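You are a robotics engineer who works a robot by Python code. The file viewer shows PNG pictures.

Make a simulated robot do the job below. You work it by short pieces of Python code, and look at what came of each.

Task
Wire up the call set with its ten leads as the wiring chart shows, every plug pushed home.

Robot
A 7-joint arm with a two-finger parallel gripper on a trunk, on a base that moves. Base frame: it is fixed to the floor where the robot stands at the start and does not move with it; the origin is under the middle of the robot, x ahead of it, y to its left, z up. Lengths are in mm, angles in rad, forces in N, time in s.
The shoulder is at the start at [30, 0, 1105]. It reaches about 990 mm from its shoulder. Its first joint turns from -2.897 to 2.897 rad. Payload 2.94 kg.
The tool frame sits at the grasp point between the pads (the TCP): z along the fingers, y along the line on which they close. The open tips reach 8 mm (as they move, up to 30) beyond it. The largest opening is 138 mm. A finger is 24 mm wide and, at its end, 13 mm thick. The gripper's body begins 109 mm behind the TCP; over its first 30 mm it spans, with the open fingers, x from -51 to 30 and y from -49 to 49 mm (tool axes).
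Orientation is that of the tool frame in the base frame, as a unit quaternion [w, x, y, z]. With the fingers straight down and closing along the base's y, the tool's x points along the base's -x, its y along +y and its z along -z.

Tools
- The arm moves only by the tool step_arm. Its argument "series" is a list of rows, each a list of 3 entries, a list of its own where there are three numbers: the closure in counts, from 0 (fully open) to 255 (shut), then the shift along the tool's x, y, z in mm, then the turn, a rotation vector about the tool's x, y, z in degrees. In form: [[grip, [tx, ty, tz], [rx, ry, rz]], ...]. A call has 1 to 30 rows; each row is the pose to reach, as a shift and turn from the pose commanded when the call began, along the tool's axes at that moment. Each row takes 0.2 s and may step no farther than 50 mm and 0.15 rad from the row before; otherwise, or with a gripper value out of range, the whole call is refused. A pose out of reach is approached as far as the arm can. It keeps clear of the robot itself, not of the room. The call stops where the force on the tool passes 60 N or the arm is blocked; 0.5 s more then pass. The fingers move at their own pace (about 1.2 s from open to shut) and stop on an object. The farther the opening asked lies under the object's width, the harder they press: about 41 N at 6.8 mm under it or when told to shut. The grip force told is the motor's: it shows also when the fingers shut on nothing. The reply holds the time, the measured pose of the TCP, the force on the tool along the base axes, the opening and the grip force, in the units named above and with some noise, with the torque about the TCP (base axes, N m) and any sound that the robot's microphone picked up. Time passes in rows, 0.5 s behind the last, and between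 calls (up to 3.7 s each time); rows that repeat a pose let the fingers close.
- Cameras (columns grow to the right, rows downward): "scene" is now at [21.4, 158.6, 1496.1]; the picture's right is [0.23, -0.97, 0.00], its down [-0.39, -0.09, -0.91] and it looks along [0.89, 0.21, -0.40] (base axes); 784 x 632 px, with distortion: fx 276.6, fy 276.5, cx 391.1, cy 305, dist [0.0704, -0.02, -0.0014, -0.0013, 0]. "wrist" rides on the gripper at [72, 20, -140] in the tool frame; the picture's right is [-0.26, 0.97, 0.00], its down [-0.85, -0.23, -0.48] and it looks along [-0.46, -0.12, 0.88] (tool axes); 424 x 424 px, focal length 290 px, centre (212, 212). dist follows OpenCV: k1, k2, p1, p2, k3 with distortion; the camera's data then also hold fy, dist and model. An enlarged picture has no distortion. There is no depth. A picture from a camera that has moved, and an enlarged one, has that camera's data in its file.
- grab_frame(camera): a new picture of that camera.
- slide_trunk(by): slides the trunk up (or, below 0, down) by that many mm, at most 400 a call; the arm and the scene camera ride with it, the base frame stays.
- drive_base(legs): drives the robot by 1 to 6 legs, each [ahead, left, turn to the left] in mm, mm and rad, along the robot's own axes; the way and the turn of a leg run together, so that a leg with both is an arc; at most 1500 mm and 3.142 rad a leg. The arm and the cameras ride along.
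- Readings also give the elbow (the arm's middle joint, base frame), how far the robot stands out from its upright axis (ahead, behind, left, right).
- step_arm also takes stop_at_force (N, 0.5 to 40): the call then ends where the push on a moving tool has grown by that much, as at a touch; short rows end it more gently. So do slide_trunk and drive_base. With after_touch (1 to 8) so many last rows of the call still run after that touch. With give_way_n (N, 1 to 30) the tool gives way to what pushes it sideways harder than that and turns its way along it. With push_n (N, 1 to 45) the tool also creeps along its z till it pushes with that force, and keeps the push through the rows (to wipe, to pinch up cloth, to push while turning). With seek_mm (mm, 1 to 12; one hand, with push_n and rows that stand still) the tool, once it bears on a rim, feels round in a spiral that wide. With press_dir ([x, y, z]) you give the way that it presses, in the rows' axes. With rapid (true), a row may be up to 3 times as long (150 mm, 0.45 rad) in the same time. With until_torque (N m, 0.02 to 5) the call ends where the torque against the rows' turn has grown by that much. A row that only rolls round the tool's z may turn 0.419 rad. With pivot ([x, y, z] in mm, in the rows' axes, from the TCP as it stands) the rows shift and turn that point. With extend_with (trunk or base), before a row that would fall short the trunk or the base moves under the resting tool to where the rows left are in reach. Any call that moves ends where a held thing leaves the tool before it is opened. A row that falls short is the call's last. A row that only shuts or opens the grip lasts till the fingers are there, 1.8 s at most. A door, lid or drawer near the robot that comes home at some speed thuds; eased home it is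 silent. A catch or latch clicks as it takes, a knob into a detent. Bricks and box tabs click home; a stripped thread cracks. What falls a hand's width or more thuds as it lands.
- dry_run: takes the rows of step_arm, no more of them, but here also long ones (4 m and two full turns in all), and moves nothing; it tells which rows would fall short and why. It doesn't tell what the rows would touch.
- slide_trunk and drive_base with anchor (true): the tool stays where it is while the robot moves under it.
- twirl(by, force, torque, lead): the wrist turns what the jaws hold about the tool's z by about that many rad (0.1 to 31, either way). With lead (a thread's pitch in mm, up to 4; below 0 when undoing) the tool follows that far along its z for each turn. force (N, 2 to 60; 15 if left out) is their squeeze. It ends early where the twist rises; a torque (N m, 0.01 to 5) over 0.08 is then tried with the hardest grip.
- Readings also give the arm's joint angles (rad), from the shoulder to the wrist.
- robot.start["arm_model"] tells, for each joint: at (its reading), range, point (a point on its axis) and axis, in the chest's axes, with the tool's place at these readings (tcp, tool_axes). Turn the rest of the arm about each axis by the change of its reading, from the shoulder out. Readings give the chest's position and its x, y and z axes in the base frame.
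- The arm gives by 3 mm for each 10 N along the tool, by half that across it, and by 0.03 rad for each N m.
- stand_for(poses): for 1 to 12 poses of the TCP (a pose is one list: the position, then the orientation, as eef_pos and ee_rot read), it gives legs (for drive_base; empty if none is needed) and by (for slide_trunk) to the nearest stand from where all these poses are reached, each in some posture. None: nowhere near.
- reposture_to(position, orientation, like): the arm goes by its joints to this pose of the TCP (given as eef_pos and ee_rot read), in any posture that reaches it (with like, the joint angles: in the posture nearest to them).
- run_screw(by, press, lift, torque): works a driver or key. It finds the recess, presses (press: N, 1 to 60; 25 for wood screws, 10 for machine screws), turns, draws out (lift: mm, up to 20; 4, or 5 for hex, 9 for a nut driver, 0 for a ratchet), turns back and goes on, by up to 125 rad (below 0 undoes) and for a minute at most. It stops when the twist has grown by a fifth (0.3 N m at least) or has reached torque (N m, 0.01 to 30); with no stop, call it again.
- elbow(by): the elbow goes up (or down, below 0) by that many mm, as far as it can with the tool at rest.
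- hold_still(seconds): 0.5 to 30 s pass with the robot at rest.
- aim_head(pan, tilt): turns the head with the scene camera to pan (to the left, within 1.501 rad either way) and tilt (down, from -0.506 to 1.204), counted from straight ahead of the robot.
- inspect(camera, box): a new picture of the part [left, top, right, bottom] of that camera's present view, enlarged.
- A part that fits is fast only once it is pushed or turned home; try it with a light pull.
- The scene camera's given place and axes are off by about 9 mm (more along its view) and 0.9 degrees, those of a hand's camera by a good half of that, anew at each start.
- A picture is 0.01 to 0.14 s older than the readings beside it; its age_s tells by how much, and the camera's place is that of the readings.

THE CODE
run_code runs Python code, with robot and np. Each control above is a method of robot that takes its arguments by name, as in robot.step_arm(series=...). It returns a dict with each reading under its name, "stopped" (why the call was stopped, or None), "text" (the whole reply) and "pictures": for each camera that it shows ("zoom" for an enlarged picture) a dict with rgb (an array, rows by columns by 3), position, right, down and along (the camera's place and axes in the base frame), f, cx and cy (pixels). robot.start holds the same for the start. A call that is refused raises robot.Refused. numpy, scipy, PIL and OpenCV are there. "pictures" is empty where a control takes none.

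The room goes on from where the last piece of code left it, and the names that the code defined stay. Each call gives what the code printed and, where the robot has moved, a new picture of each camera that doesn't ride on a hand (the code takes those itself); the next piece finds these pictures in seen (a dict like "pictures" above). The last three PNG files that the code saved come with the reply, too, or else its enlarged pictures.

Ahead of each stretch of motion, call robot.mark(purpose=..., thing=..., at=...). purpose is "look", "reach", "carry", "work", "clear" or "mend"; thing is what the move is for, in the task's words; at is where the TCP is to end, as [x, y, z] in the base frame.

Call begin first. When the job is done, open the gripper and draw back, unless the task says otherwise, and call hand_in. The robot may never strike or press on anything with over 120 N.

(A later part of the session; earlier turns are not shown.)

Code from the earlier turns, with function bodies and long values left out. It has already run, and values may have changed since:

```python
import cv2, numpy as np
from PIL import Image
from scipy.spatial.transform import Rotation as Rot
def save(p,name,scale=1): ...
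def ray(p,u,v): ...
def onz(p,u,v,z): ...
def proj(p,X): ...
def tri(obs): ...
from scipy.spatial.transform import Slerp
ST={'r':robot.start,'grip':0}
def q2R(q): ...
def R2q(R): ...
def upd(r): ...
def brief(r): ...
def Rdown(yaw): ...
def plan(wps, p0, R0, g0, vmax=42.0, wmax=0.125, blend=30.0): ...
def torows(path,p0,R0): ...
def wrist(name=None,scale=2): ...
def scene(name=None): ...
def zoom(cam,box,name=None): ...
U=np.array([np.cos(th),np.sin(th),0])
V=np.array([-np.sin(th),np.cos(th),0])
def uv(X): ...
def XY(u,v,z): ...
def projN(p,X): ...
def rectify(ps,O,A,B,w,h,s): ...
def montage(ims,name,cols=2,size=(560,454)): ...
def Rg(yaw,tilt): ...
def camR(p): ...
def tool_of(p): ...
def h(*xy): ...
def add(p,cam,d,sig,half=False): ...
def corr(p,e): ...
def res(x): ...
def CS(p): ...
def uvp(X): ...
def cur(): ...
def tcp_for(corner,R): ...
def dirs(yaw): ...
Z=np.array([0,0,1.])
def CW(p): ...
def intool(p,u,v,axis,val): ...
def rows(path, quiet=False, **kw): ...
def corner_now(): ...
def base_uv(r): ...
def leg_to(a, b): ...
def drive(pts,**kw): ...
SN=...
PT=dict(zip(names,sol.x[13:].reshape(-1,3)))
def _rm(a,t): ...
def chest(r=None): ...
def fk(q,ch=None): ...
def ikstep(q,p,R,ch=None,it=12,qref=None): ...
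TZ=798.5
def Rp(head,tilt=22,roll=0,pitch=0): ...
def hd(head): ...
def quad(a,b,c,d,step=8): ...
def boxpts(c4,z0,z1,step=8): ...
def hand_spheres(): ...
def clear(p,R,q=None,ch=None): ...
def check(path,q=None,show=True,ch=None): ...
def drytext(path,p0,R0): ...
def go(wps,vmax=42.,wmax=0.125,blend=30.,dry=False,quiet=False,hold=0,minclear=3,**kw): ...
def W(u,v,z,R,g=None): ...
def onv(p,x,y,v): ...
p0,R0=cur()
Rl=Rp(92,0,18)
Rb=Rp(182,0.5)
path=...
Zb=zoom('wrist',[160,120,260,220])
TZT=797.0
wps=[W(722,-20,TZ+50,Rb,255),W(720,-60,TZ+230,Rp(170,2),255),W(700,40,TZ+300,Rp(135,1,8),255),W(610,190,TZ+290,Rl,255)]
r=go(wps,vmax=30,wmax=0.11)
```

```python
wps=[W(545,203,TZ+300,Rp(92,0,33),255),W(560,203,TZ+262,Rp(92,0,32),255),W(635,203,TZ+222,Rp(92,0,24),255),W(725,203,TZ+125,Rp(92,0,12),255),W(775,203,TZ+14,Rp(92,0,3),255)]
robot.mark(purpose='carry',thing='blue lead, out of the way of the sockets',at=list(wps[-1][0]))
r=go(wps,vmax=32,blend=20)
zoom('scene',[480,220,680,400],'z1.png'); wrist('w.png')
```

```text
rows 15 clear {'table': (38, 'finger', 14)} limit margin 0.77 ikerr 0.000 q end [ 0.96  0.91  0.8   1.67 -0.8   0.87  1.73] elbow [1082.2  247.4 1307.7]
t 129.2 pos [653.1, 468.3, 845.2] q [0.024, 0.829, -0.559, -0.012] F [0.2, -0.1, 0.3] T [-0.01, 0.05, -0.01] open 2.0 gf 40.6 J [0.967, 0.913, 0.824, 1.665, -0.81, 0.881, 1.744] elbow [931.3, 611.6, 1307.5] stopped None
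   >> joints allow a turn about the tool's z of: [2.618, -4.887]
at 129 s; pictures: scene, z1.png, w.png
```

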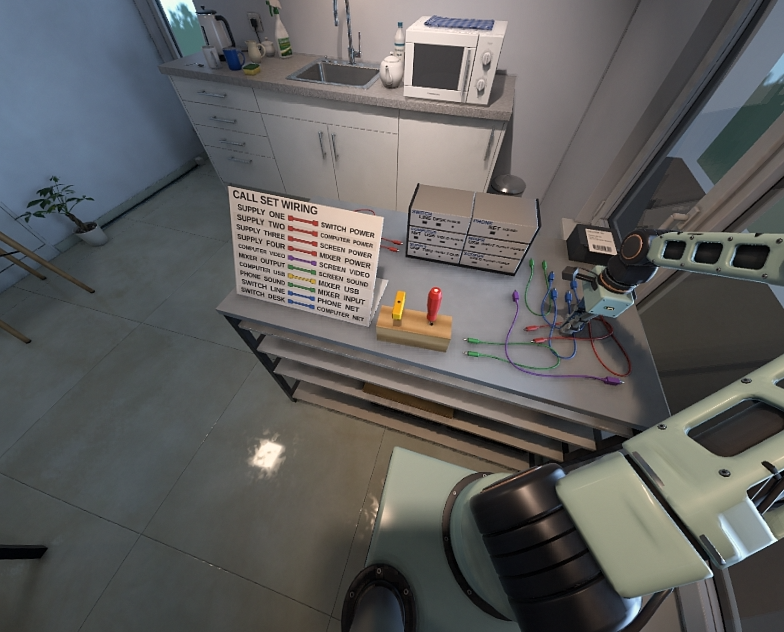

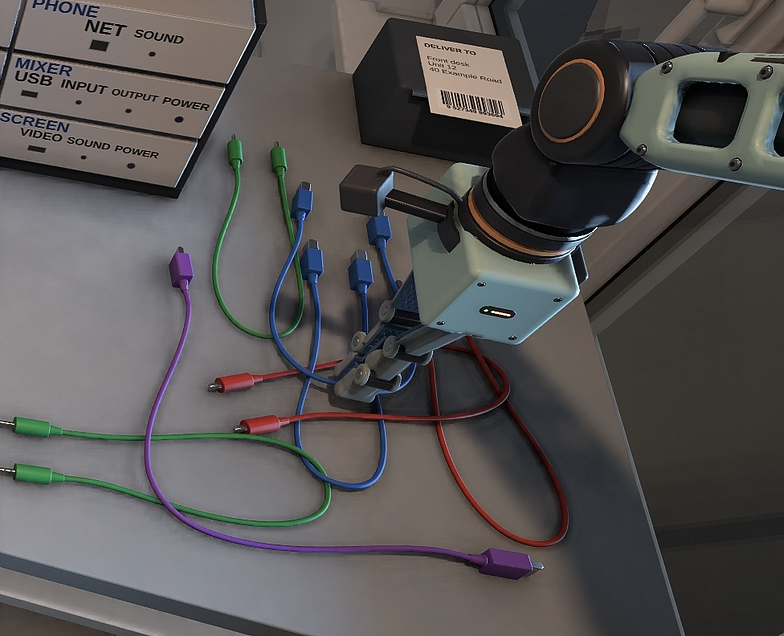

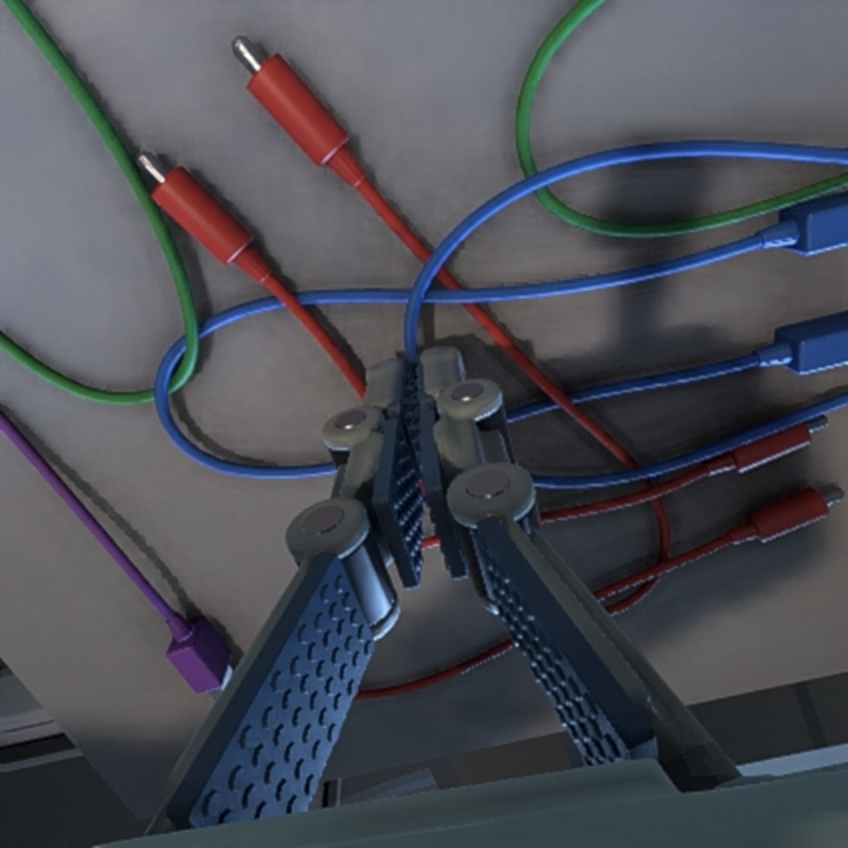

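```python
Wc=wrist(); cw=CW(Wc)
for xy in [(236,38),(263,72),(333,154),(358,183),(247,84),(279,57)]: print(uvp(onz(cw,*h(*xy),TZT+6.3)))
for xy in [(843,492),(826,502),(755,523),(733,533)]: print('r1a',uvp(onz(cw,*h(*xy),TZT+6.3)))
def head_of(tip,rear):
    d=tip-rear; return float(np.degrees(np.arctan2(d@V,d@U))%360)
tip=onz(cw,*h(843,492),TZT+6.3); rear=onz(cw,*h(733,533),TZT+6.3); H=head_of(tip,rear); print(H)
f_,l_=hd(H); R=Rp(H,20)
c=tip-f_*34; c[2]=TZT+32
c0=corner_now(); R0=cur()[1]
robot.mark(purpose='clear',thing='blue lead',at=list(tcp_for(c0+Z*30,R0)))
r=rows([(tcp_for(c0-Z*4,R0),R0,228),(tcp_for(c0-Z*2,R0),R0,222)],quiet=True)
robot.mark(purpose='reach',thing='red lead for SCREEN POWER',at=list(tcp_for(c,R)))
r=go([(tcp_for(c0+Z*35,R0),R0,218),(tcp_for(c+Z*15-f_*20,Rp(H-25,16)),Rp(H-25,16),210),(tcp_for(c,R),R,208)],blend=15)
def near(name='z1.png',box=(150,100,270,220)):
    z=zoom('wrist',box); montage([z],name,1,(848,848)); return CW(z)
zz=near(); print(uvp(corner_now()),uvp(c))
```

```text
[798.  110.2 803.3]
[793.9 118.9 803.3]
[781.6 142.1 803.3]
[776.9 151.1 803.3]
[799.  120.6 803.3]
[788.6 116.6 803.3]
r1a [620.9 305.1 803.3]
r1a [627.3 308.3 803.3]
r1a [655.7 311.2 803.3]
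r1a [664.6 314.  803.3]
191.46400177451054
rows 17 clear {'window': (47, 'j6', 16), 'table': (57, 'finger', 0)} limit margin 0.79 ikerr 0.000 q end [ 1.1   1.27  1.16  1.24 -1.07  0.96 -0.18] elbow [1086.6  314.6 1196.7]
t 134.2 pos [504.1, 519.8, 861.7] q [0.047, 0.946, 0.274, -0.166] F [0.3, 0.3, 0.2] T [0.0, -0.04, 0.04] open 24.8 gf 0.0 J [1.093, 1.264, 1.141, 1.227, -1.052, 0.955, -0.202] elbow [908.9, 670.0, 1198.9] stopped None
   >> joints allow a turn about the tool's z of: [4.189, -2.793]
[652.5 313.5 828.9] [654.2 311.9 829. ]
at 134 s; pictures: scene, z1.png
```

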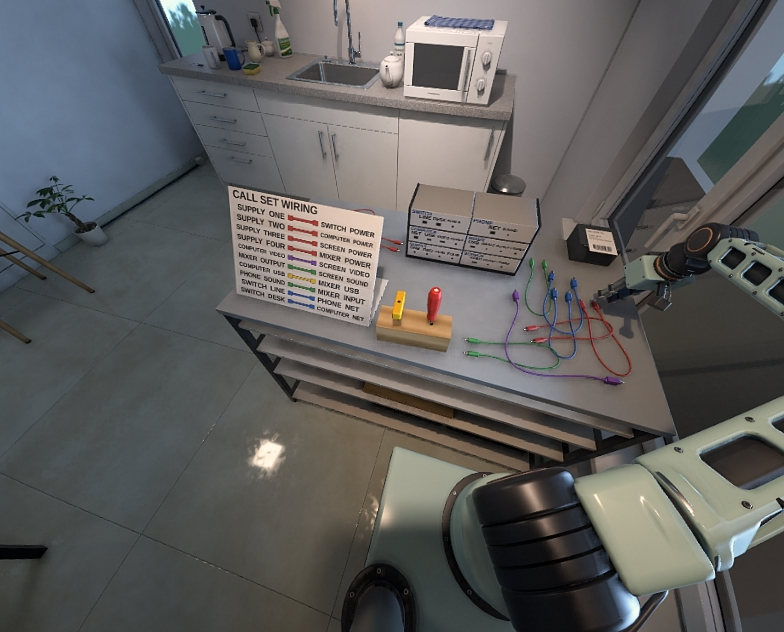

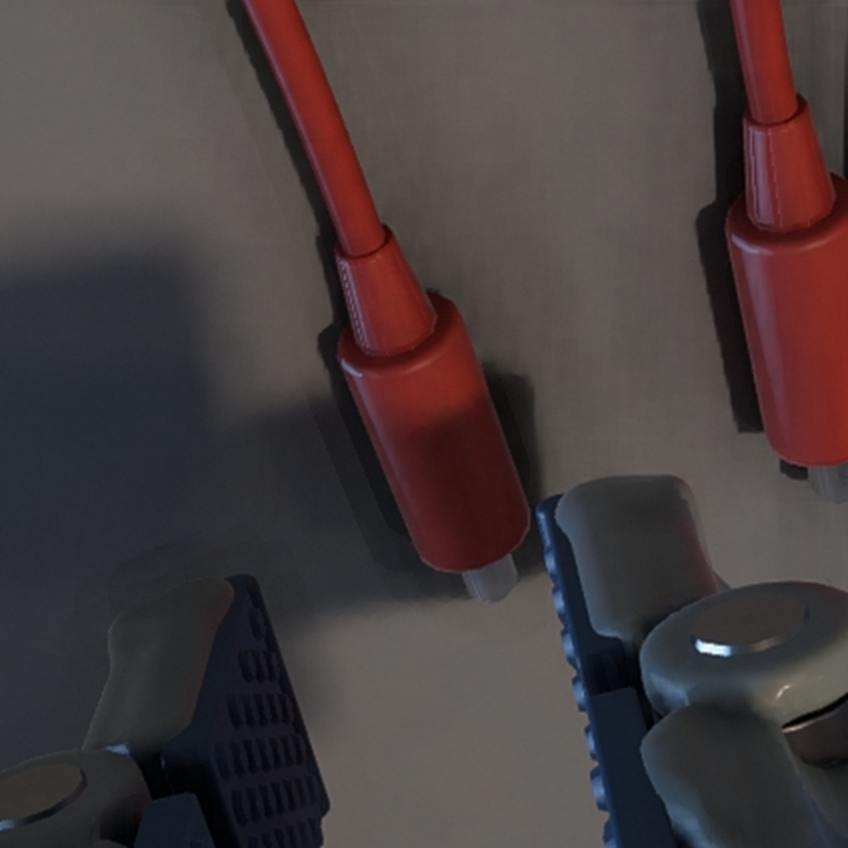

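```python
TZ=798.0
def plug_from(z,rear,front,zax):
    a=onz(z,*h(*rear),zax); b=onz(z,*h(*front),zax); H=head_of(b,a)
    print('rear',uvp(a),'front',uvp(b),'len %.1f head %.1f'%(np.linalg.norm(b-a),H)); return b,H
fr,H=plug_from(zz,(397,331),(473.5,531),TZ+5.7)
print('dia',np.linalg.norm(onz(zz,*h(339,358),TZ+5.7)-onz(zz,*h(455,305),TZ+5.7)), 'tip',uvp(onz(zz,*h(494,596),TZ+5.7)))
HELD={}
def grasp(fr,H,tilt=20,back=None,dz=0.3,touch=True,thing='plug',pre=None,roll=0):
    f_,l_=hd(H); R=Rp(H,tilt,roll)
    if back is None: back=24*np.cos(np.radians(tilt))+2.2
    c=fr-f_*back; c[2]=TZT+dz
    robot.mark(purpose='reach',thing=thing,at=list(tcp_for(c,R)))
    g=ST['grip'] if pre is None else pre
    c0=corner_now(); R0=cur()[1]; sl=Slerp([0,1],Rot.concatenate([R0,R]))
    hgt=c0[2]-c[2]; path=[]
    n=max(2,int(np.ceil((R0.inv()*R).magnitude()/0.12)))
    for s in np.linspace(0,1,n+1)[1:]:
        q=c0+(c-c0)*s; q[2]=c0[2]+(c[2]+15-c0[2])*s*0.999 if hgt>15 else c0[2]; path.append((tcp_for(q,sl(s)),sl(s),g))
    for dzz in (6,2,0): path.append((tcp_for(c+Z*dzz,R),R,g))
    r=rows(path,quiet=True); cn=corner_now(); print('at',uvp(cn),'want',uvp(c),'F',r['wrist_force'],r['stopped'])
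    return c,R
c,R=grasp(fr,H,thing='red lead for SCREEN POWER')
zz=near()
```

```text
rear [656.7 310.7 803.7] front [631.  303.8 803.7] len 26.7 head 194.9
dia 12.39721742260978 tip [621.5 301.7 803.7]
at [654.6 309.7 799.1] want [654.9 310.2 797.3] F [-1.3, -1.0, 2.5] None
at 135 s; pictures: scene, z1.png
```

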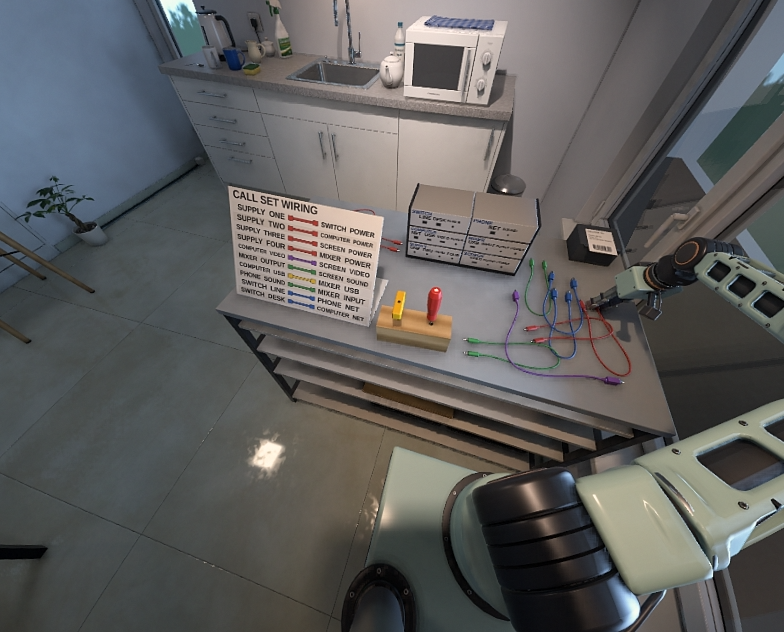

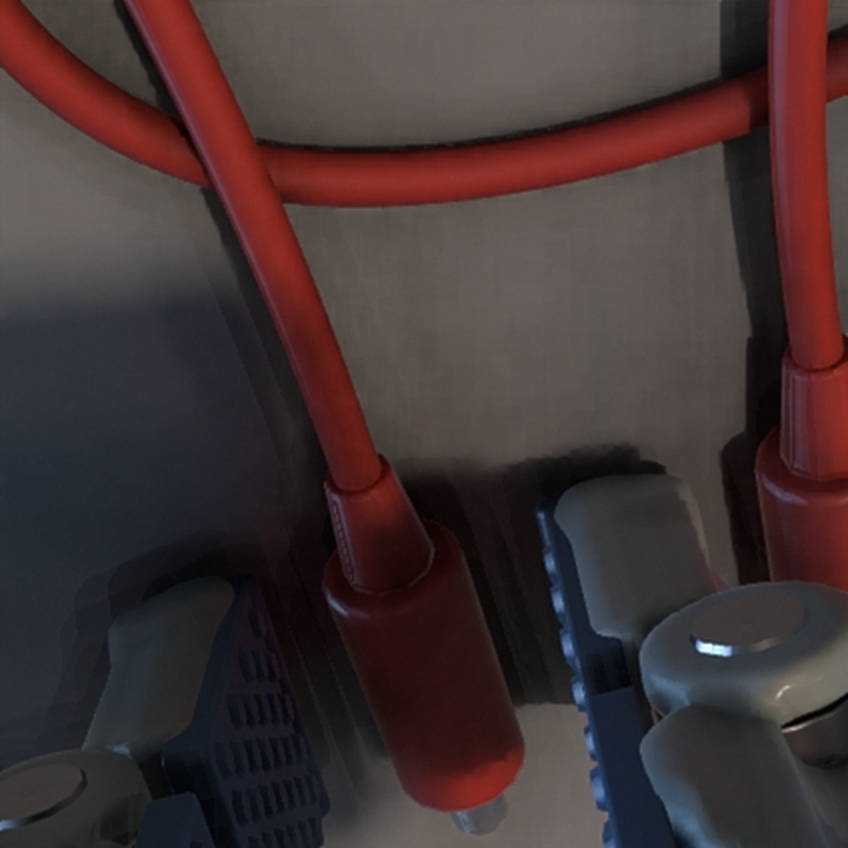

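```python
def shut(dz=0.,g=255):
    p0,R0=cur(); s=[float(x) for x in R0.inv().apply(Z*dz)]
    r=upd(robot.step_arm(series=[[g,s,[0,0,0]]]*3)); ST['grip']=g; brief(r); return r
fr,H=plug_from(zz,(389.5,562),(463,768),TZ+6.0)
r=shut(0.3)
zz=near(box=(150,130,270,250)); print(uvp(corner_now()))
```

```text
rear [656.4 310.1 804. ] front [629.5 303.2 804. ] len 27.7 head 194.4
t 136.8 pos [507.7, 516.5, 830.6] q [0.051, 0.94, 0.294, -0.163] F [0.8, 0.4, 1.7] T [-0.03, 0.01, 0.0] open 12.4 gf 41.2 J [1.094, 1.319, 1.138, 1.23, -1.091, 0.932, -0.237] elbow [903.5, 672.8, 1178.8] stopped None
   >> mean force: [-0.13, -0.09, 0.98] | joints allow a turn about the tool's z of: [4.363, -2.793]
[656.6 310.2 796.9]
at 137 s; pictures: scene, z1.png
```

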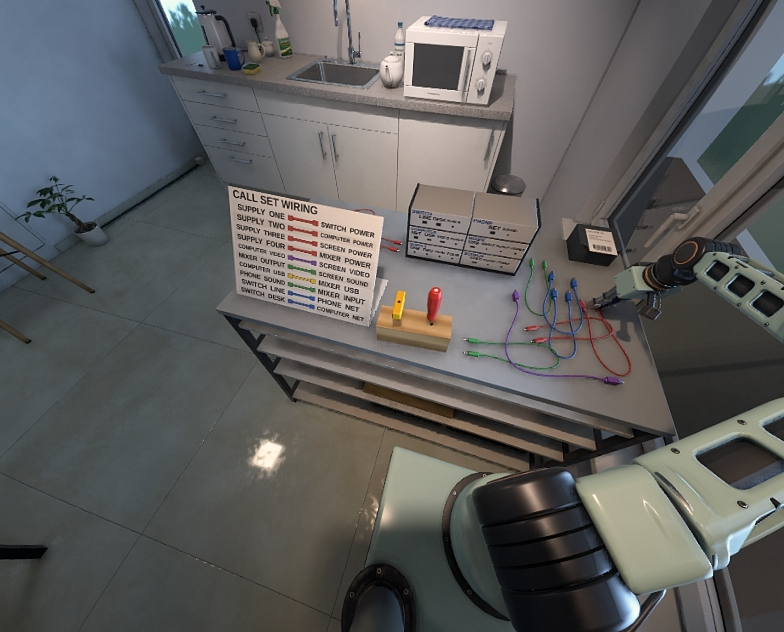

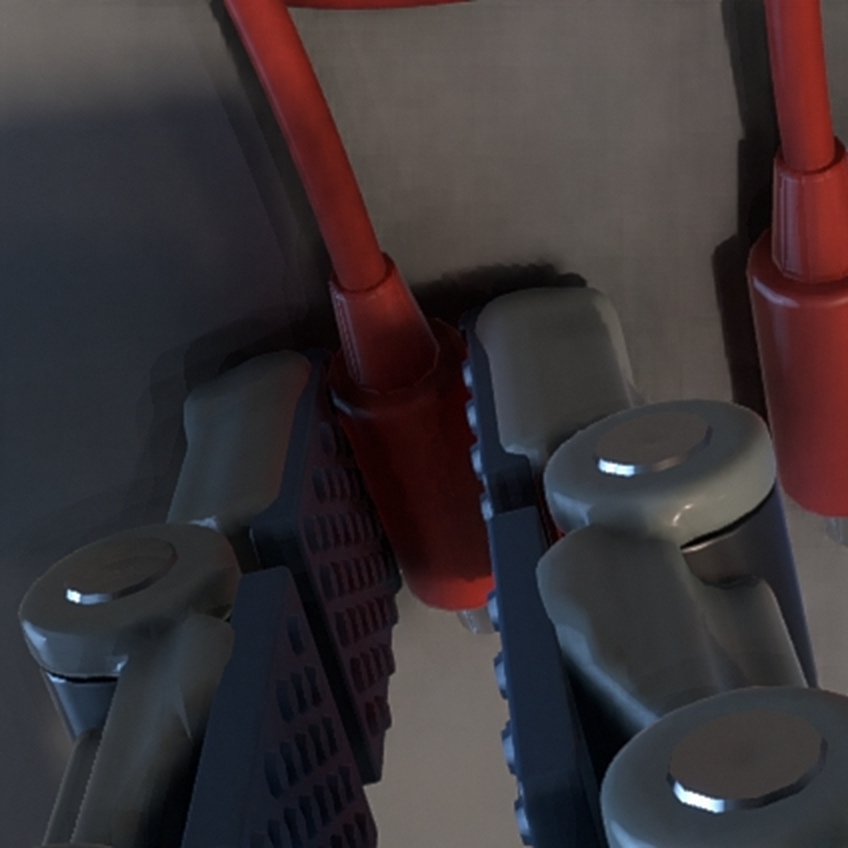

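```python
ST['cmd']=cur()
def sync(): ST['cmd']=cur()
def send(path,**kw):
    p0,R0=ST['cmd']; rs=torows(path,p0,R0)
    r=upd(robot.step_arm(series=rs,**kw)); ST['grip']=rs[-1][0]
    if r['stopped'] or 'out of reach' in r['text'] or any(k in kw for k in('push_n','give_way_n','seek_mm')): sync()
    else: ST['cmd']=(np.array(path[-1][0],float),path[-1][1])
    return r
def rows(path,quiet=False,**kw):
    r=send(path,**kw)
    if not quiet: brief(r)
    return r
def err():
    p,R=cur(); pc,Rc=ST['cmd']; return uvp(p-pc),(Rc.inv()*R).as_rotvec(degrees=True).round(2)
def brief(r):
    print('t',r['t'],'F uvz',uvp(np.array(r['wrist_force'])),'T',r['torque'],'open',r['opening'],'gf',r['grip_force'],'J',r['joint angles'],'stopped',r['stopped'])
    known=('t:','eef_pos','ee_rot','wrist_force','torque:','opening','grip_force','joint angles','elbow:','trunk travel','robot x','stands out','chest','head pan','joints allow','stopped in')
    ex=[l for l in r['text'].split('\n') if not l.startswith(known)]
    if ex: print('   >>',' | '.join(ex))
def go(wps,vmax=42.,wmax=0.125,blend=30.,dry=False,quiet=False,hold=0,minclear=3,**kw):
    p0,R0=ST['cmd']
    path=plan(wps,p0,R0,ST['grip'],vmax,wmax,blend)
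    path+= [path[-1]]*hold
    w,_=check(path,show=dry or not quiet); txt=drytext(path,p0,R0)
    if dry: print(txt); return path
    if 'every row is in reach' not in txt: raise RuntimeError(txt)
    bad={k:v for k,v in w.items() if v[0]<minclear and not (v[1]=='finger')}
    if bad: raise RuntimeError(str(bad))
    while path:
        ch,path=path[:30],path[30:]
        r=send(ch,**kw)
        if r['stopped']: break
    if not quiet: brief(r)
    return r
def shut(dz=0.,g=255):
    p0,R0=ST['cmd']; r=rows([(p0+Z*dz,R0,g)]*3); print('err',err()); return r
HP=182.9; NF,NL=hd(HP)   # into the panel, and left
SK={n:PT[n].copy() for n in SN}
def hold_info(fr,H,L,zax):
    p,R=cur(); f_,l_=hd(H); t=fr+f_*L; t[2]=zax
    t=R.inv().apply(t-p); t[1]=0
    a=R.inv().apply(f_); a[1]=0; a/=np.linalg.norm(a)
    HELD.update(tip=t,L=L,tilt=float(np.degrees(np.arctan2(a[2],-a[0])))); print('held',HELD)
hold_info(fr,H,9.6,TZ+6.1)
def at_socket(n,d,roll=0,off=(0,0),g=255):
    R=Rp(HP,HELD['tilt'],roll); return (SK[n]-NF*d+NL*off[0]+Z*off[1]-R.apply(HELD['tip']),R,g)
print('tip px',2*proj(zz,cur()[0]+cur()[1].apply(HELD['tip'])))
c0=corner_now()
wps=[(ST['cmd'][0]+Z*45,ST['cmd'][1],255),W(690,170,TZ+85,Rp(200,20)),at_socket('SC_POWER',50,off=(-5,12)),at_socket('SC_POWER',12)]
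robot.mark(purpose='carry',thing='red plug to SCREEN POWER',at=list(wps[-1][0]))
r=go(wps,vmax=32,blend=20,hold=2); print(err())
def look_socket(n,box=(160,150,250,240)):
    z=CW(zoom('wrist',box)); im=np.array(Image.fromarray(z['rgb']).resize((848,848),Image.LANCZOS))
    im=(255*(im/255.)**0.7).astype(np.uint8)
    p,R=z['tool']; s=2*proj(z,SK[n])+.5; t=2*proj(z,p+R.apply(HELD['tip']))+.5
    cv2.drawMarker(im,tuple(int(round(x)) for x in s),(0,255,0),cv2.MARKER_CROSS,10,1); cv2.drawMarker(im,tuple(int(round(x)) for x in t),(255,255,0),cv2.MARKER_TILTED_CROSS,10,1)
    save(im,'z1.png'); print('socket px',s.round(),'tip px',t.round()); return z
def scene_at(X,half=22,name='z2.png'):
    S=scene(); u,v=proj(CS(S),X); return CS(zoom('scene',[u-half*1.24,v-half,u+half*1.24,v+half],name))
zk=look_socket('SC_POWER'); zs_=scene_at(SK['SC_POWER']-NF*20)
```

```text
held {'tip': array([-25.8242,   0.    ,  35.7986]), 'L': 9.6, 'tilt': 19.62684380509116}
tip px [491.5326 650.1258]
rows 15 clear {'stack': (34, 'finger', 12), 'window': (45, 'j6', 0), 'table': (41, 'finger', 0)} limit margin 0.76 ikerr 0.000 q end [ 0.69  1.05  0.99  1.59 -1.23  0.8   0.72] elbow [1009.5  197.3 1267.6]
t 138.8 F uvz [-0.4 -0.1 -0.4] T [0.03, -0.03, -0.03] open 0.0 gf 32.7 J [1.11, 1.073, 1.208, 1.595, -1.061, 0.887, 0.014] stopped stopped in row 8: the held thing left the tool; the commanded pose is now the measured one
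(array([0., 0., 0.]), array([0., 0., 0.]))
socket px [1720.  604.] tip px [562. 679.]
at 139 s; pictures: scene, z1.png, z2.png
```

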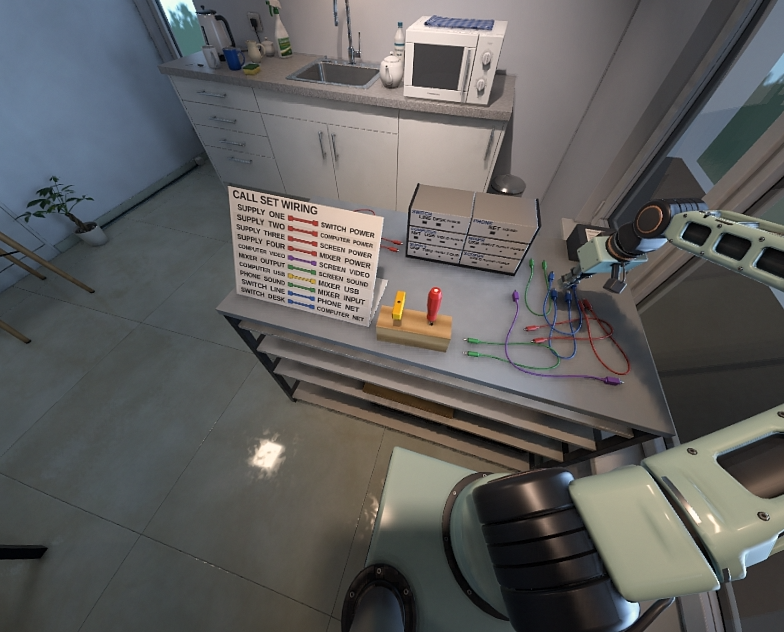

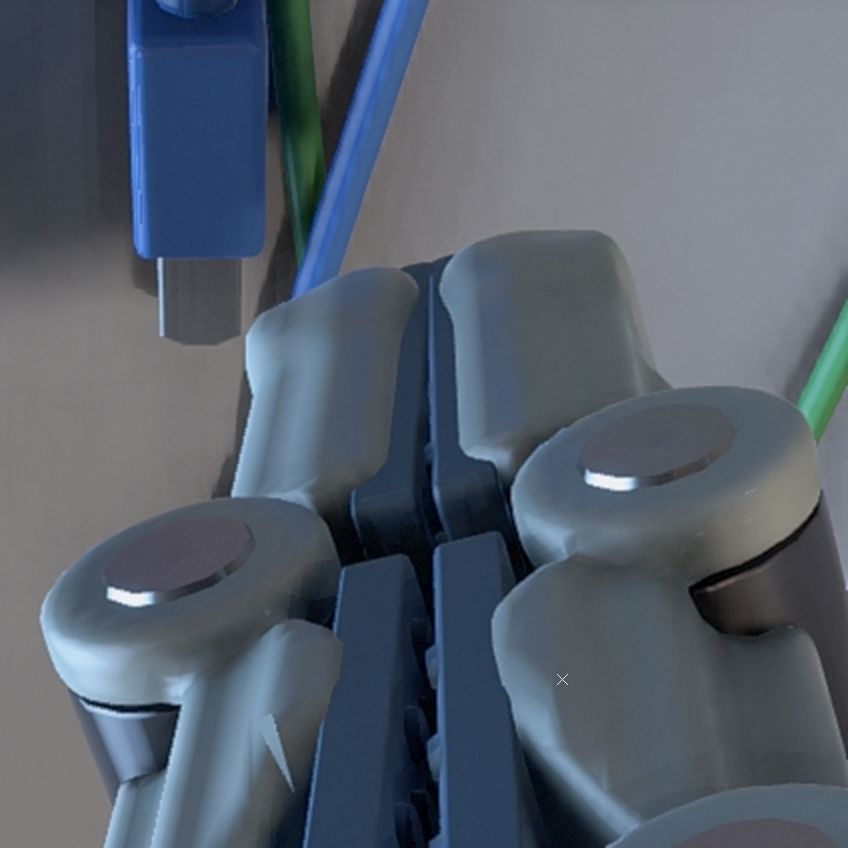

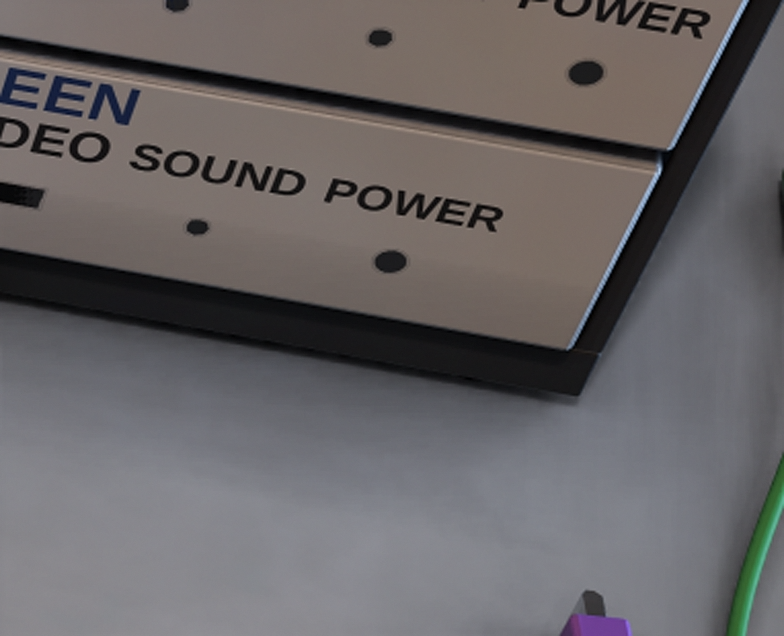

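```python
print(uvp(corner_now()))
zr=CS(zoom('scene',[530,265,630,365],'z2.png')); Wd=CW(wrist('w.png'))
```

```text
[684.3 181.2 880.4]
at 139 s; pictures: z2.png, w.png
```

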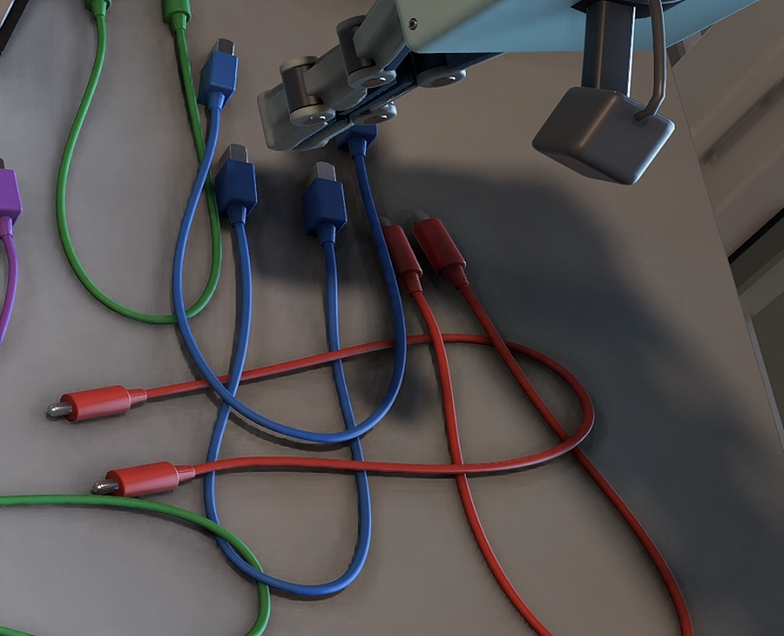

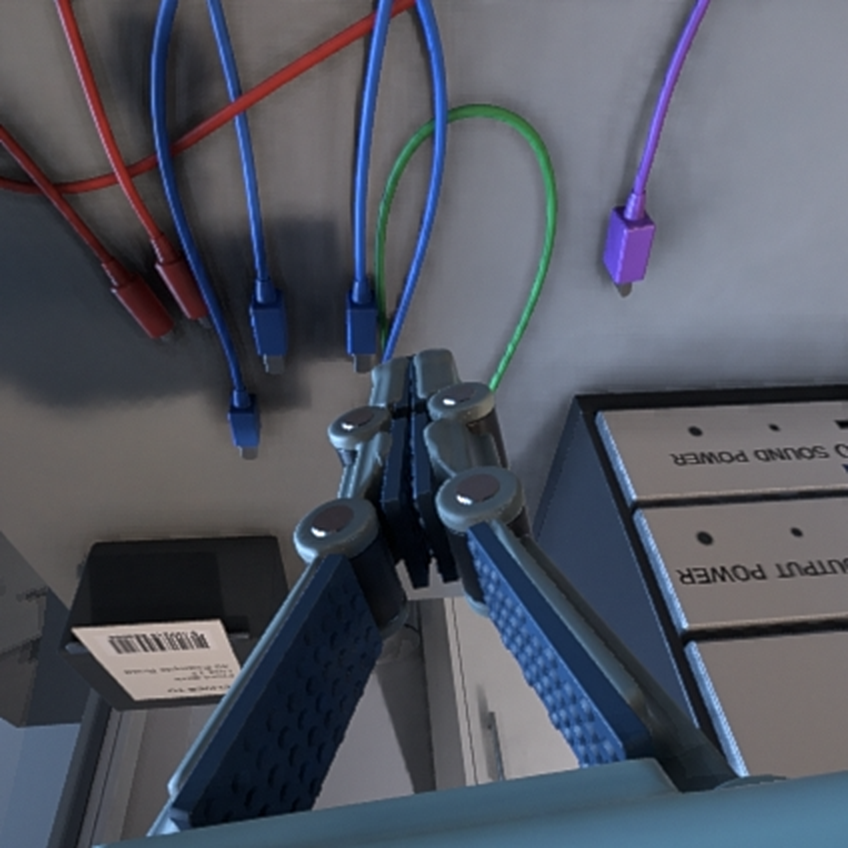

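```python
print('pads at grip',intool(zz,*h(326,351),0,12),intool(zz,*h(460,320),0,12),intool(zz,*h(404,580),0,-12))
zz2=near(box=(20,80,140,200))
```

```text
pads at grip [12.     -5.8641 28.3647] [12.      6.3671 27.7123] [-12.      -5.2736  28.4123]
at 139 s; pictures: z1.png
```

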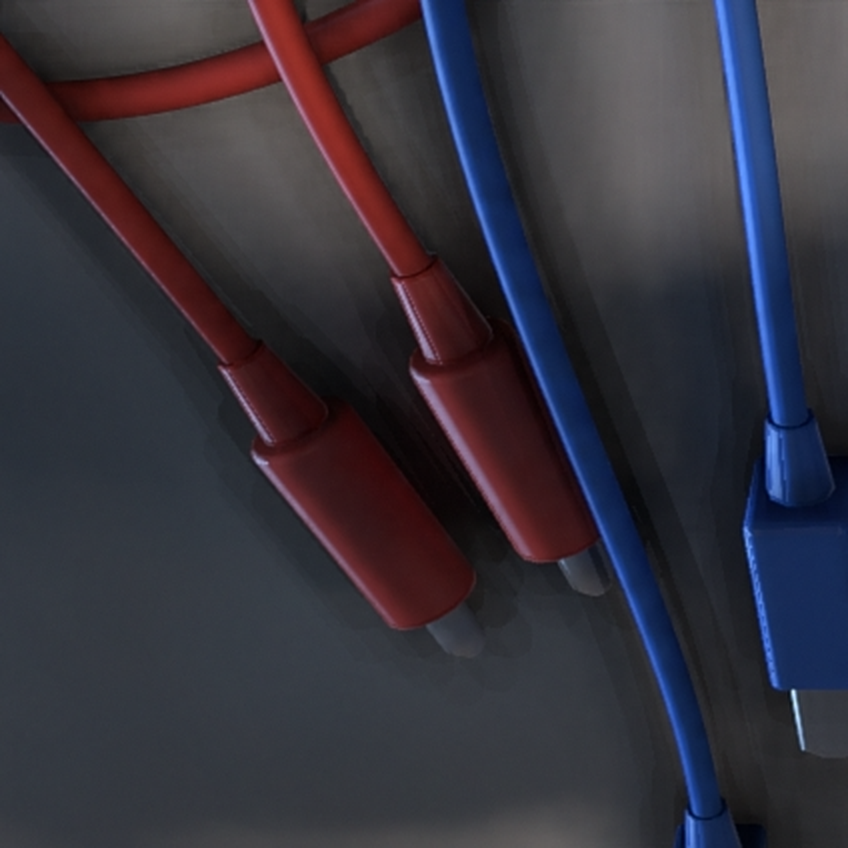

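```python
frR,HR=plug_from(zz2,(302,428),(430,603),TZ+6.2)
frL,HL=plug_from(zz2,(461,344),(562,535),TZ+6.2)
for xy in [(240,352),(120,185),(20,65),(414,267),(330,130),(275,20),(170,95)]: print(uvp(onz(zz2,*h(*xy),TZ+6)))
```

```text
rear [656.6 291.4 804.2] front [630.8 283.3 804.2] len 27.0 head 197.5
rear [668.2 271.1 804.2] front [641.6 265.2 804.2] len 27.3 head 192.5
[666.4 295.4 804. ]
[686.3 301.4 804. ]
[698.9 306.5 804. ]
[677.6 273.9 804. ]
[693.2 278.5 804. ]
[704.6 280.7 804. ]
[696.4 293.2 804. ]
at 139 s; pictures: none, as the robot has not moved
```

```python
H=196; f_,l_=hd(H); R=Rp(H,15); b=frR-f_*24.2; b[2]=TZT
def C(fw,rt,z,g=217): return (tcp_for(b+f_*fw-l_*rt+Z*z,R),R,g)
robot.mark(purpose='mend',thing='red plug that slipped out',at=list(C(0,13,2)[0]))
r=go([C(-33,4,45),C(-33,5.5,14)],vmax=35,blend=10,quiet=True)
r=rows([C(-33,6,6),C(-33,6,2),C(-32,13,1.5),C(-30,22,1.5),C(-26,19,2),C(-16,14,2.5),C(-6,13,2.5),C(0,13,2.5),C(0,13,2.5)]); print(err())
zz=near(box=(150,120,270,240))
```

```text
t 142.7 F uvz [-0.8  1.6  1.8] T [0.0, 0.08, 0.02] open 20.4 gf 0.1 J [0.995, 1.325, 1.115, 1.1, -1.054, 1.049, -0.291] stopped None
(array([-0.3,  1.1, -1.4]), array([ 0.04,  0.16, -0.18]))
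at 143 s; pictures: scene, z1.png
```

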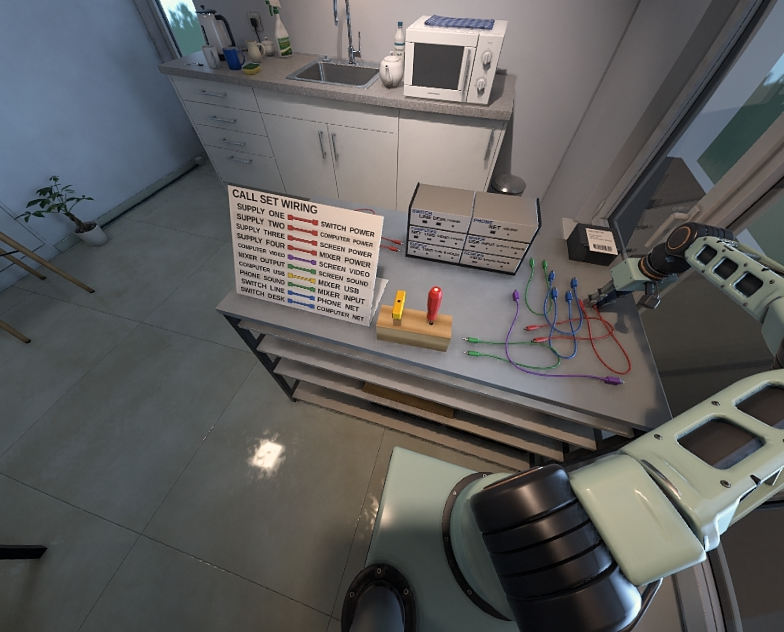

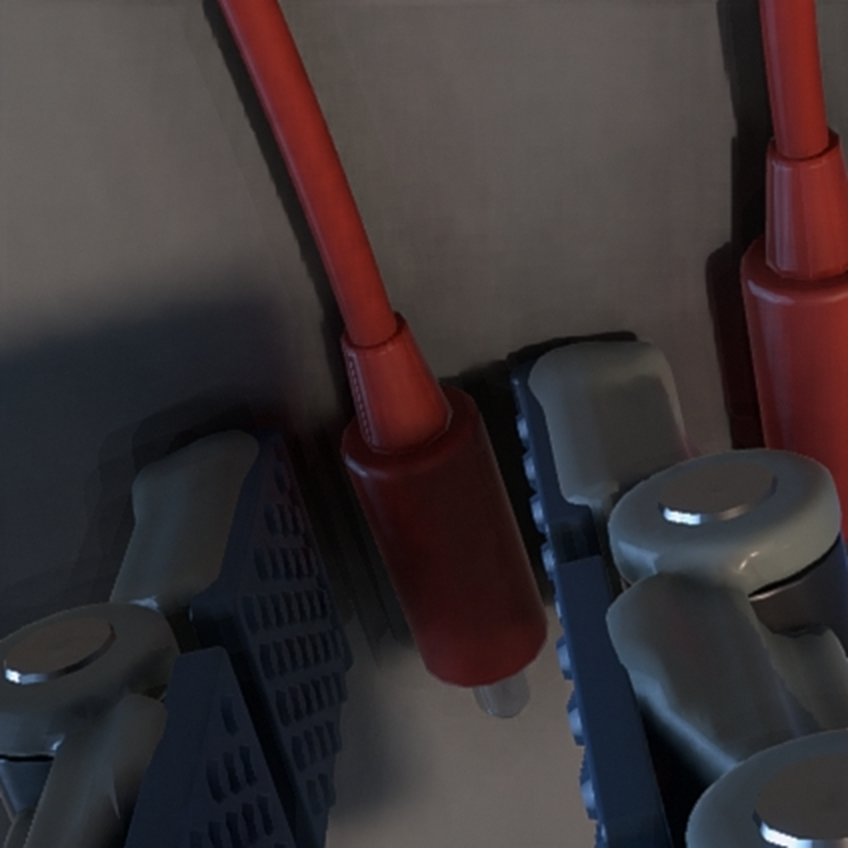

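```python
fr,H=plug_from(zz,(409,430),(485,640),TZ+6.2)
print(uvp(corner_now()))
f_,l_=hd(H); R=Rp(H,15); c=fr-f_*24.0; c[2]=TZT-0.3
pc,Rc=ST['cmd']; pm,Rm=cur(); dp=pc-pm
robot.mark(purpose='reach',thing='red plug',at=list(tcp_for(c,R)))
t_=tcp_for(c,R)+dp
r=rows([(t_+Z*0.5,R,217),(t_,R,217),(t_,R,238),(t_,R,238),(t_,R,238)]); print(uvp(corner_now()),uvp(c),err())
hold_info(fr,H,9.6,TZ+6.2)
g0=CW(zoom('wrist',(170,140,250,220)))
robot.mark(purpose='carry',thing='red plug to SCREEN POWER',at=list(t_+Z*15))
r=rows([(t_+Z*5,R,238),(t_+Z*12,R,238),(t_+Z*15,R,238)])
g1=CW(zoom('wrist',(170,140,250,220)))
r=upd(robot.hold_still(seconds=2)); brief(r)
g2=CW(zoom('wrist',(170,140,250,220)))
def gam(p,g=0.6): return (255*(p['rgb']/255.)**g).astype(np.uint8)
montage([gam(g0),gam(g1),gam(g2)],'z1.png',3,(560,560))
```

```text
rear [651.2 302.4 804.2] front [626.5 294.6 804.2] len 26.0 head 197.5
[650.2 303.7 798.1]
t 144.2 F uvz [-0.1 -0.7 -0.3] T [-0.04, -0.02, 0.02] open 12.6 gf 13.6 J [0.993, 1.328, 1.117, 1.098, -1.052, 1.051, -0.314] stopped None
   >> mean force: [-0.25, -0.26, 0.84]
[648.9 300.5 797.4] [649.4 301.8 796.7] (array([-0.8, -0.3, -0.6]), array([ 0.09,  0.05, -0.02]))
held {'tip': array([-21.4145,   0.    ,  31.9373]), 'L': 9.6, 'tilt': 14.954126757433905}
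t 145.3 F uvz [-0.9  0.3 -0.6] T [-0.03, 0.01, 0.01] open 12.6 gf 12.8 J [0.995, 1.309, 1.122, 1.098, -1.04, 1.066, -0.316] stopped None
t 147.3 F uvz [ 0.3 -0.6  0.6] T [-0.03, 0.0, -0.02] open 12.6 gf 12.9 J [0.995, 1.309, 1.122, 1.098, -1.04, 1.066, -0.316] stopped None
   >> mean force: [0.0, 0.03, -0.23]
at 147 s; pictures: scene, z1.png
```

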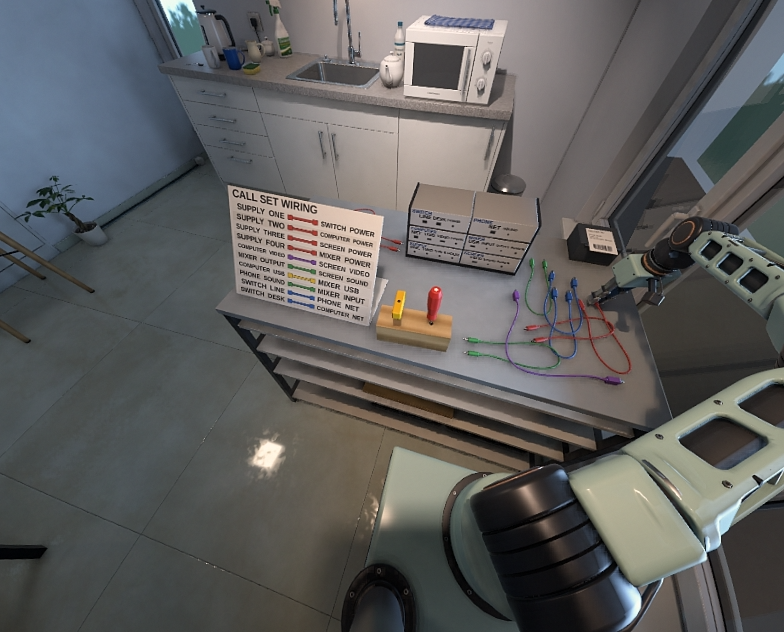

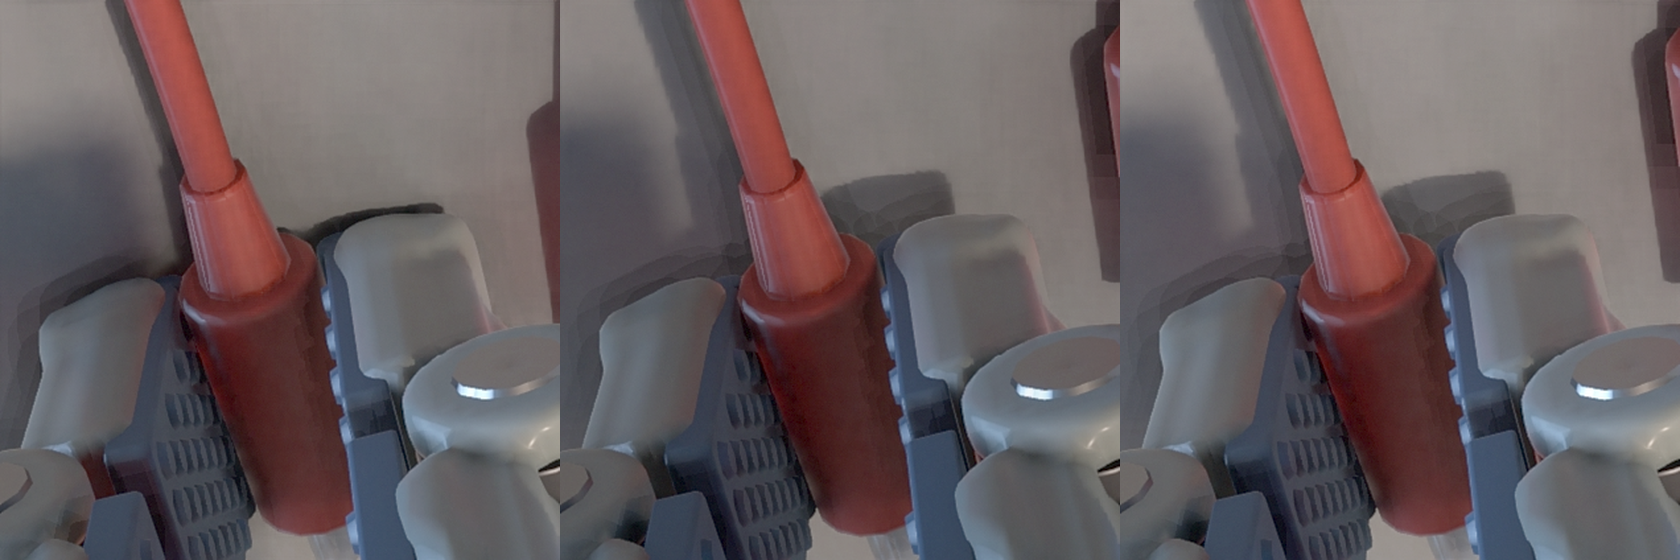

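```python
def at_socket(n,d,roll=0,off=(0,0),g=None):
    R=Rp(HP,HELD['tilt'],roll); return (SK[n]-NF*d+NL*off[0]+Z*off[1]-R.apply(HELD['tip']),R,ST['grip'] if g is None else g)
wps=[(ST['cmd'][0]+Z*35-V*10,ST['cmd'][1]),W(685,170,TZ+80,Rp(198,15)),at_socket('SC_POWER',50,off=(-5,12)),at_socket('SC_POWER',12)]
robot.mark(purpose='carry',thing='red plug to SCREEN POWER',at=list(wps[-1][0]))
r=go(wps,vmax=30,blend=20,hold=2); print(err())
zk=look_socket('SC_POWER'); zs_=scene_at(SK['SC_POWER']-NF*20)
```

```text
rows 15 clear {'stack': (20, 'palm', 12), 'window': (61, 'j6', 0), 'table': (56, 'finger', 0)} limit margin 0.77 ikerr 0.000 q end [ 0.64  1.09  1.    1.45 -1.12  0.92  0.6 ] elbow [ 996.8  187.  1252.2]
t 150.3 F uvz [ 0.   0.3 -0.1] T [-0.01, 0.01, -0.01] open 12.6 gf 12.8 J [0.641, 1.103, 1.016, 1.45, -1.143, 0.932, 0.611] stopped None
   >> mean force: [-0.29, 0.07, 0.01]
(array([ 1.2, -1. , -1.3]), array([0.03, 0.3 , 0.02]))
socket px [578. 792.] tip px [548. 655.]
at 150 s; pictures: scene, z1.png, z2.png
```

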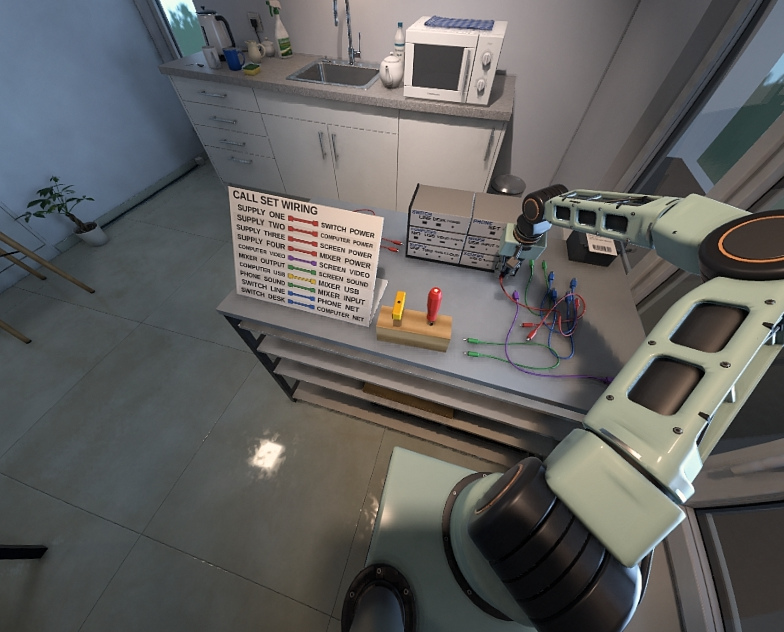

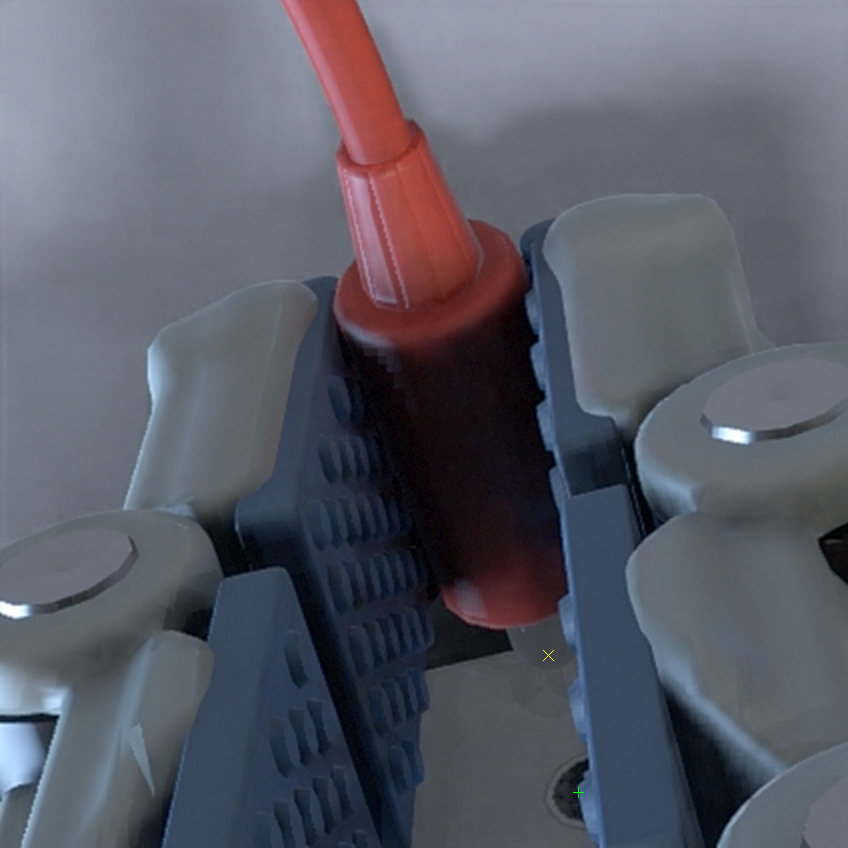

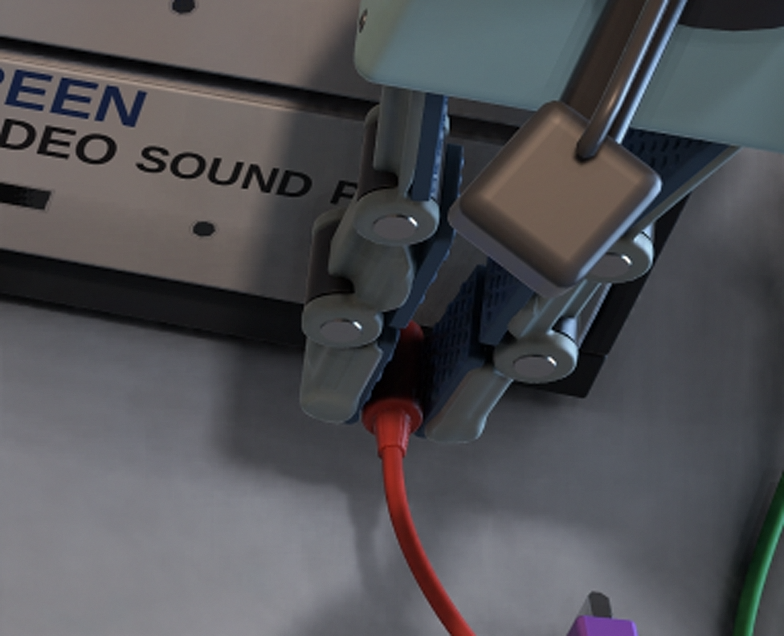

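```python
SOBS=[]
SZ={n:((13,9) if n in('SW_LINE','SW_DESK','PH_NET','CO_NET') else (13,5.5) if 'USB' in n else (15.5,5.5) if 'VIDEO' in n else (4.5,4.5) if n in('PH_SOUND','MI_INPUT','MI_OUTPUT','SC_SOUND') else (6.5,6.5)) for n in SN}
USED=set()
def det_socket(z,n,s=10):
    w,hh=SZ[n]; W_,H_=w+9,hh+7
    O=SK[n]+NL*W_/2+Z*H_/2
    im=rectify([z],O,-NL,-Z,W_,H_,s); g=im.astype(float).mean(2)
    if (im.sum(2)==0).mean()>0.02: return None,im
    ring=np.r_[g[:6].ravel(),g[-6:].ravel(),g[:,:6].ravel(),g[:,-6:].ravel()]; bg=np.median(ring)
    if np.percentile(np.abs(ring-bg),90)>0.22*bg: return None,im
    m=(cv2.GaussianBlur(g,(0,0),1.2)<0.68*bg).astype(np.uint8)
    nn,lab,st,cen=cv2.connectedComponentsWithStats(m)
    if nn<2: return None,im
    k=1+st[1:,4].argmax(); x,y,bw,bh,ar=st[k]
    if not(abs(bw/s-w)<1.6 and abs(bh/s-hh)<1.6): return None,im
    cx,cy=x+(bw-1)/2,y+(bh-1)/2
    im=im.copy(); cv2.rectangle(im,(int(x),int(y)),(int(x+bw-1),int(y+bh-1)),(0,255,0),1)
    return (O-NL*cx/s-Z*cy/s,bw/s,bh/s),im
def survey(name=None,maxd=330,keep=True):
    w=CW(wrist()); ims=[]; out=[]
    for n in SN:
        if n in USED: continue
        d=SK[n]-w['position']
        if d@w['along']<50 or np.linalg.norm(d)>maxd: continue
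        u,v=proj(w,SK[n])
        if not(14<u<410 and 14<v<380): continue
        u=np.clip(u,35,389);v=np.clip(v,35,389)
        raw=zoom('wrist',[u-35,v-35,u+35,v+35]); z=CW(raw); res_,im=det_socket(z,n); ims.append(im)
        if res_:
            X=res_[0]; e=X-SK[n]; out.append((e@NL,e[2])); print('  ',n,'left %.2f up %.2f size %.1f %.1f'%(e@NL,e[2],res_[1],res_[2]))
            if keep: raw2={k:v for k,v in raw.items() if k!='rgb'}; SOBS.append((n,raw2,tuple(proj(z,X))))
    if name and ims: montage(ims,name,4,(240,160))
    return np.array(out)
o=survey('z1.png'); wrist('w.png')
```

```text
MI_INPUT left 2.00 up 0.80 size 5.0 4.8
   MI_POWER left 1.05 up 1.30 size 6.9 6.8
   SC_VIDEO left 2.55 up -0.20 size 15.9 6.0
   SC_SOUND left 1.95 up 0.15 size 4.9 4.7
at 150 s; pictures: z1.png, w.png
```

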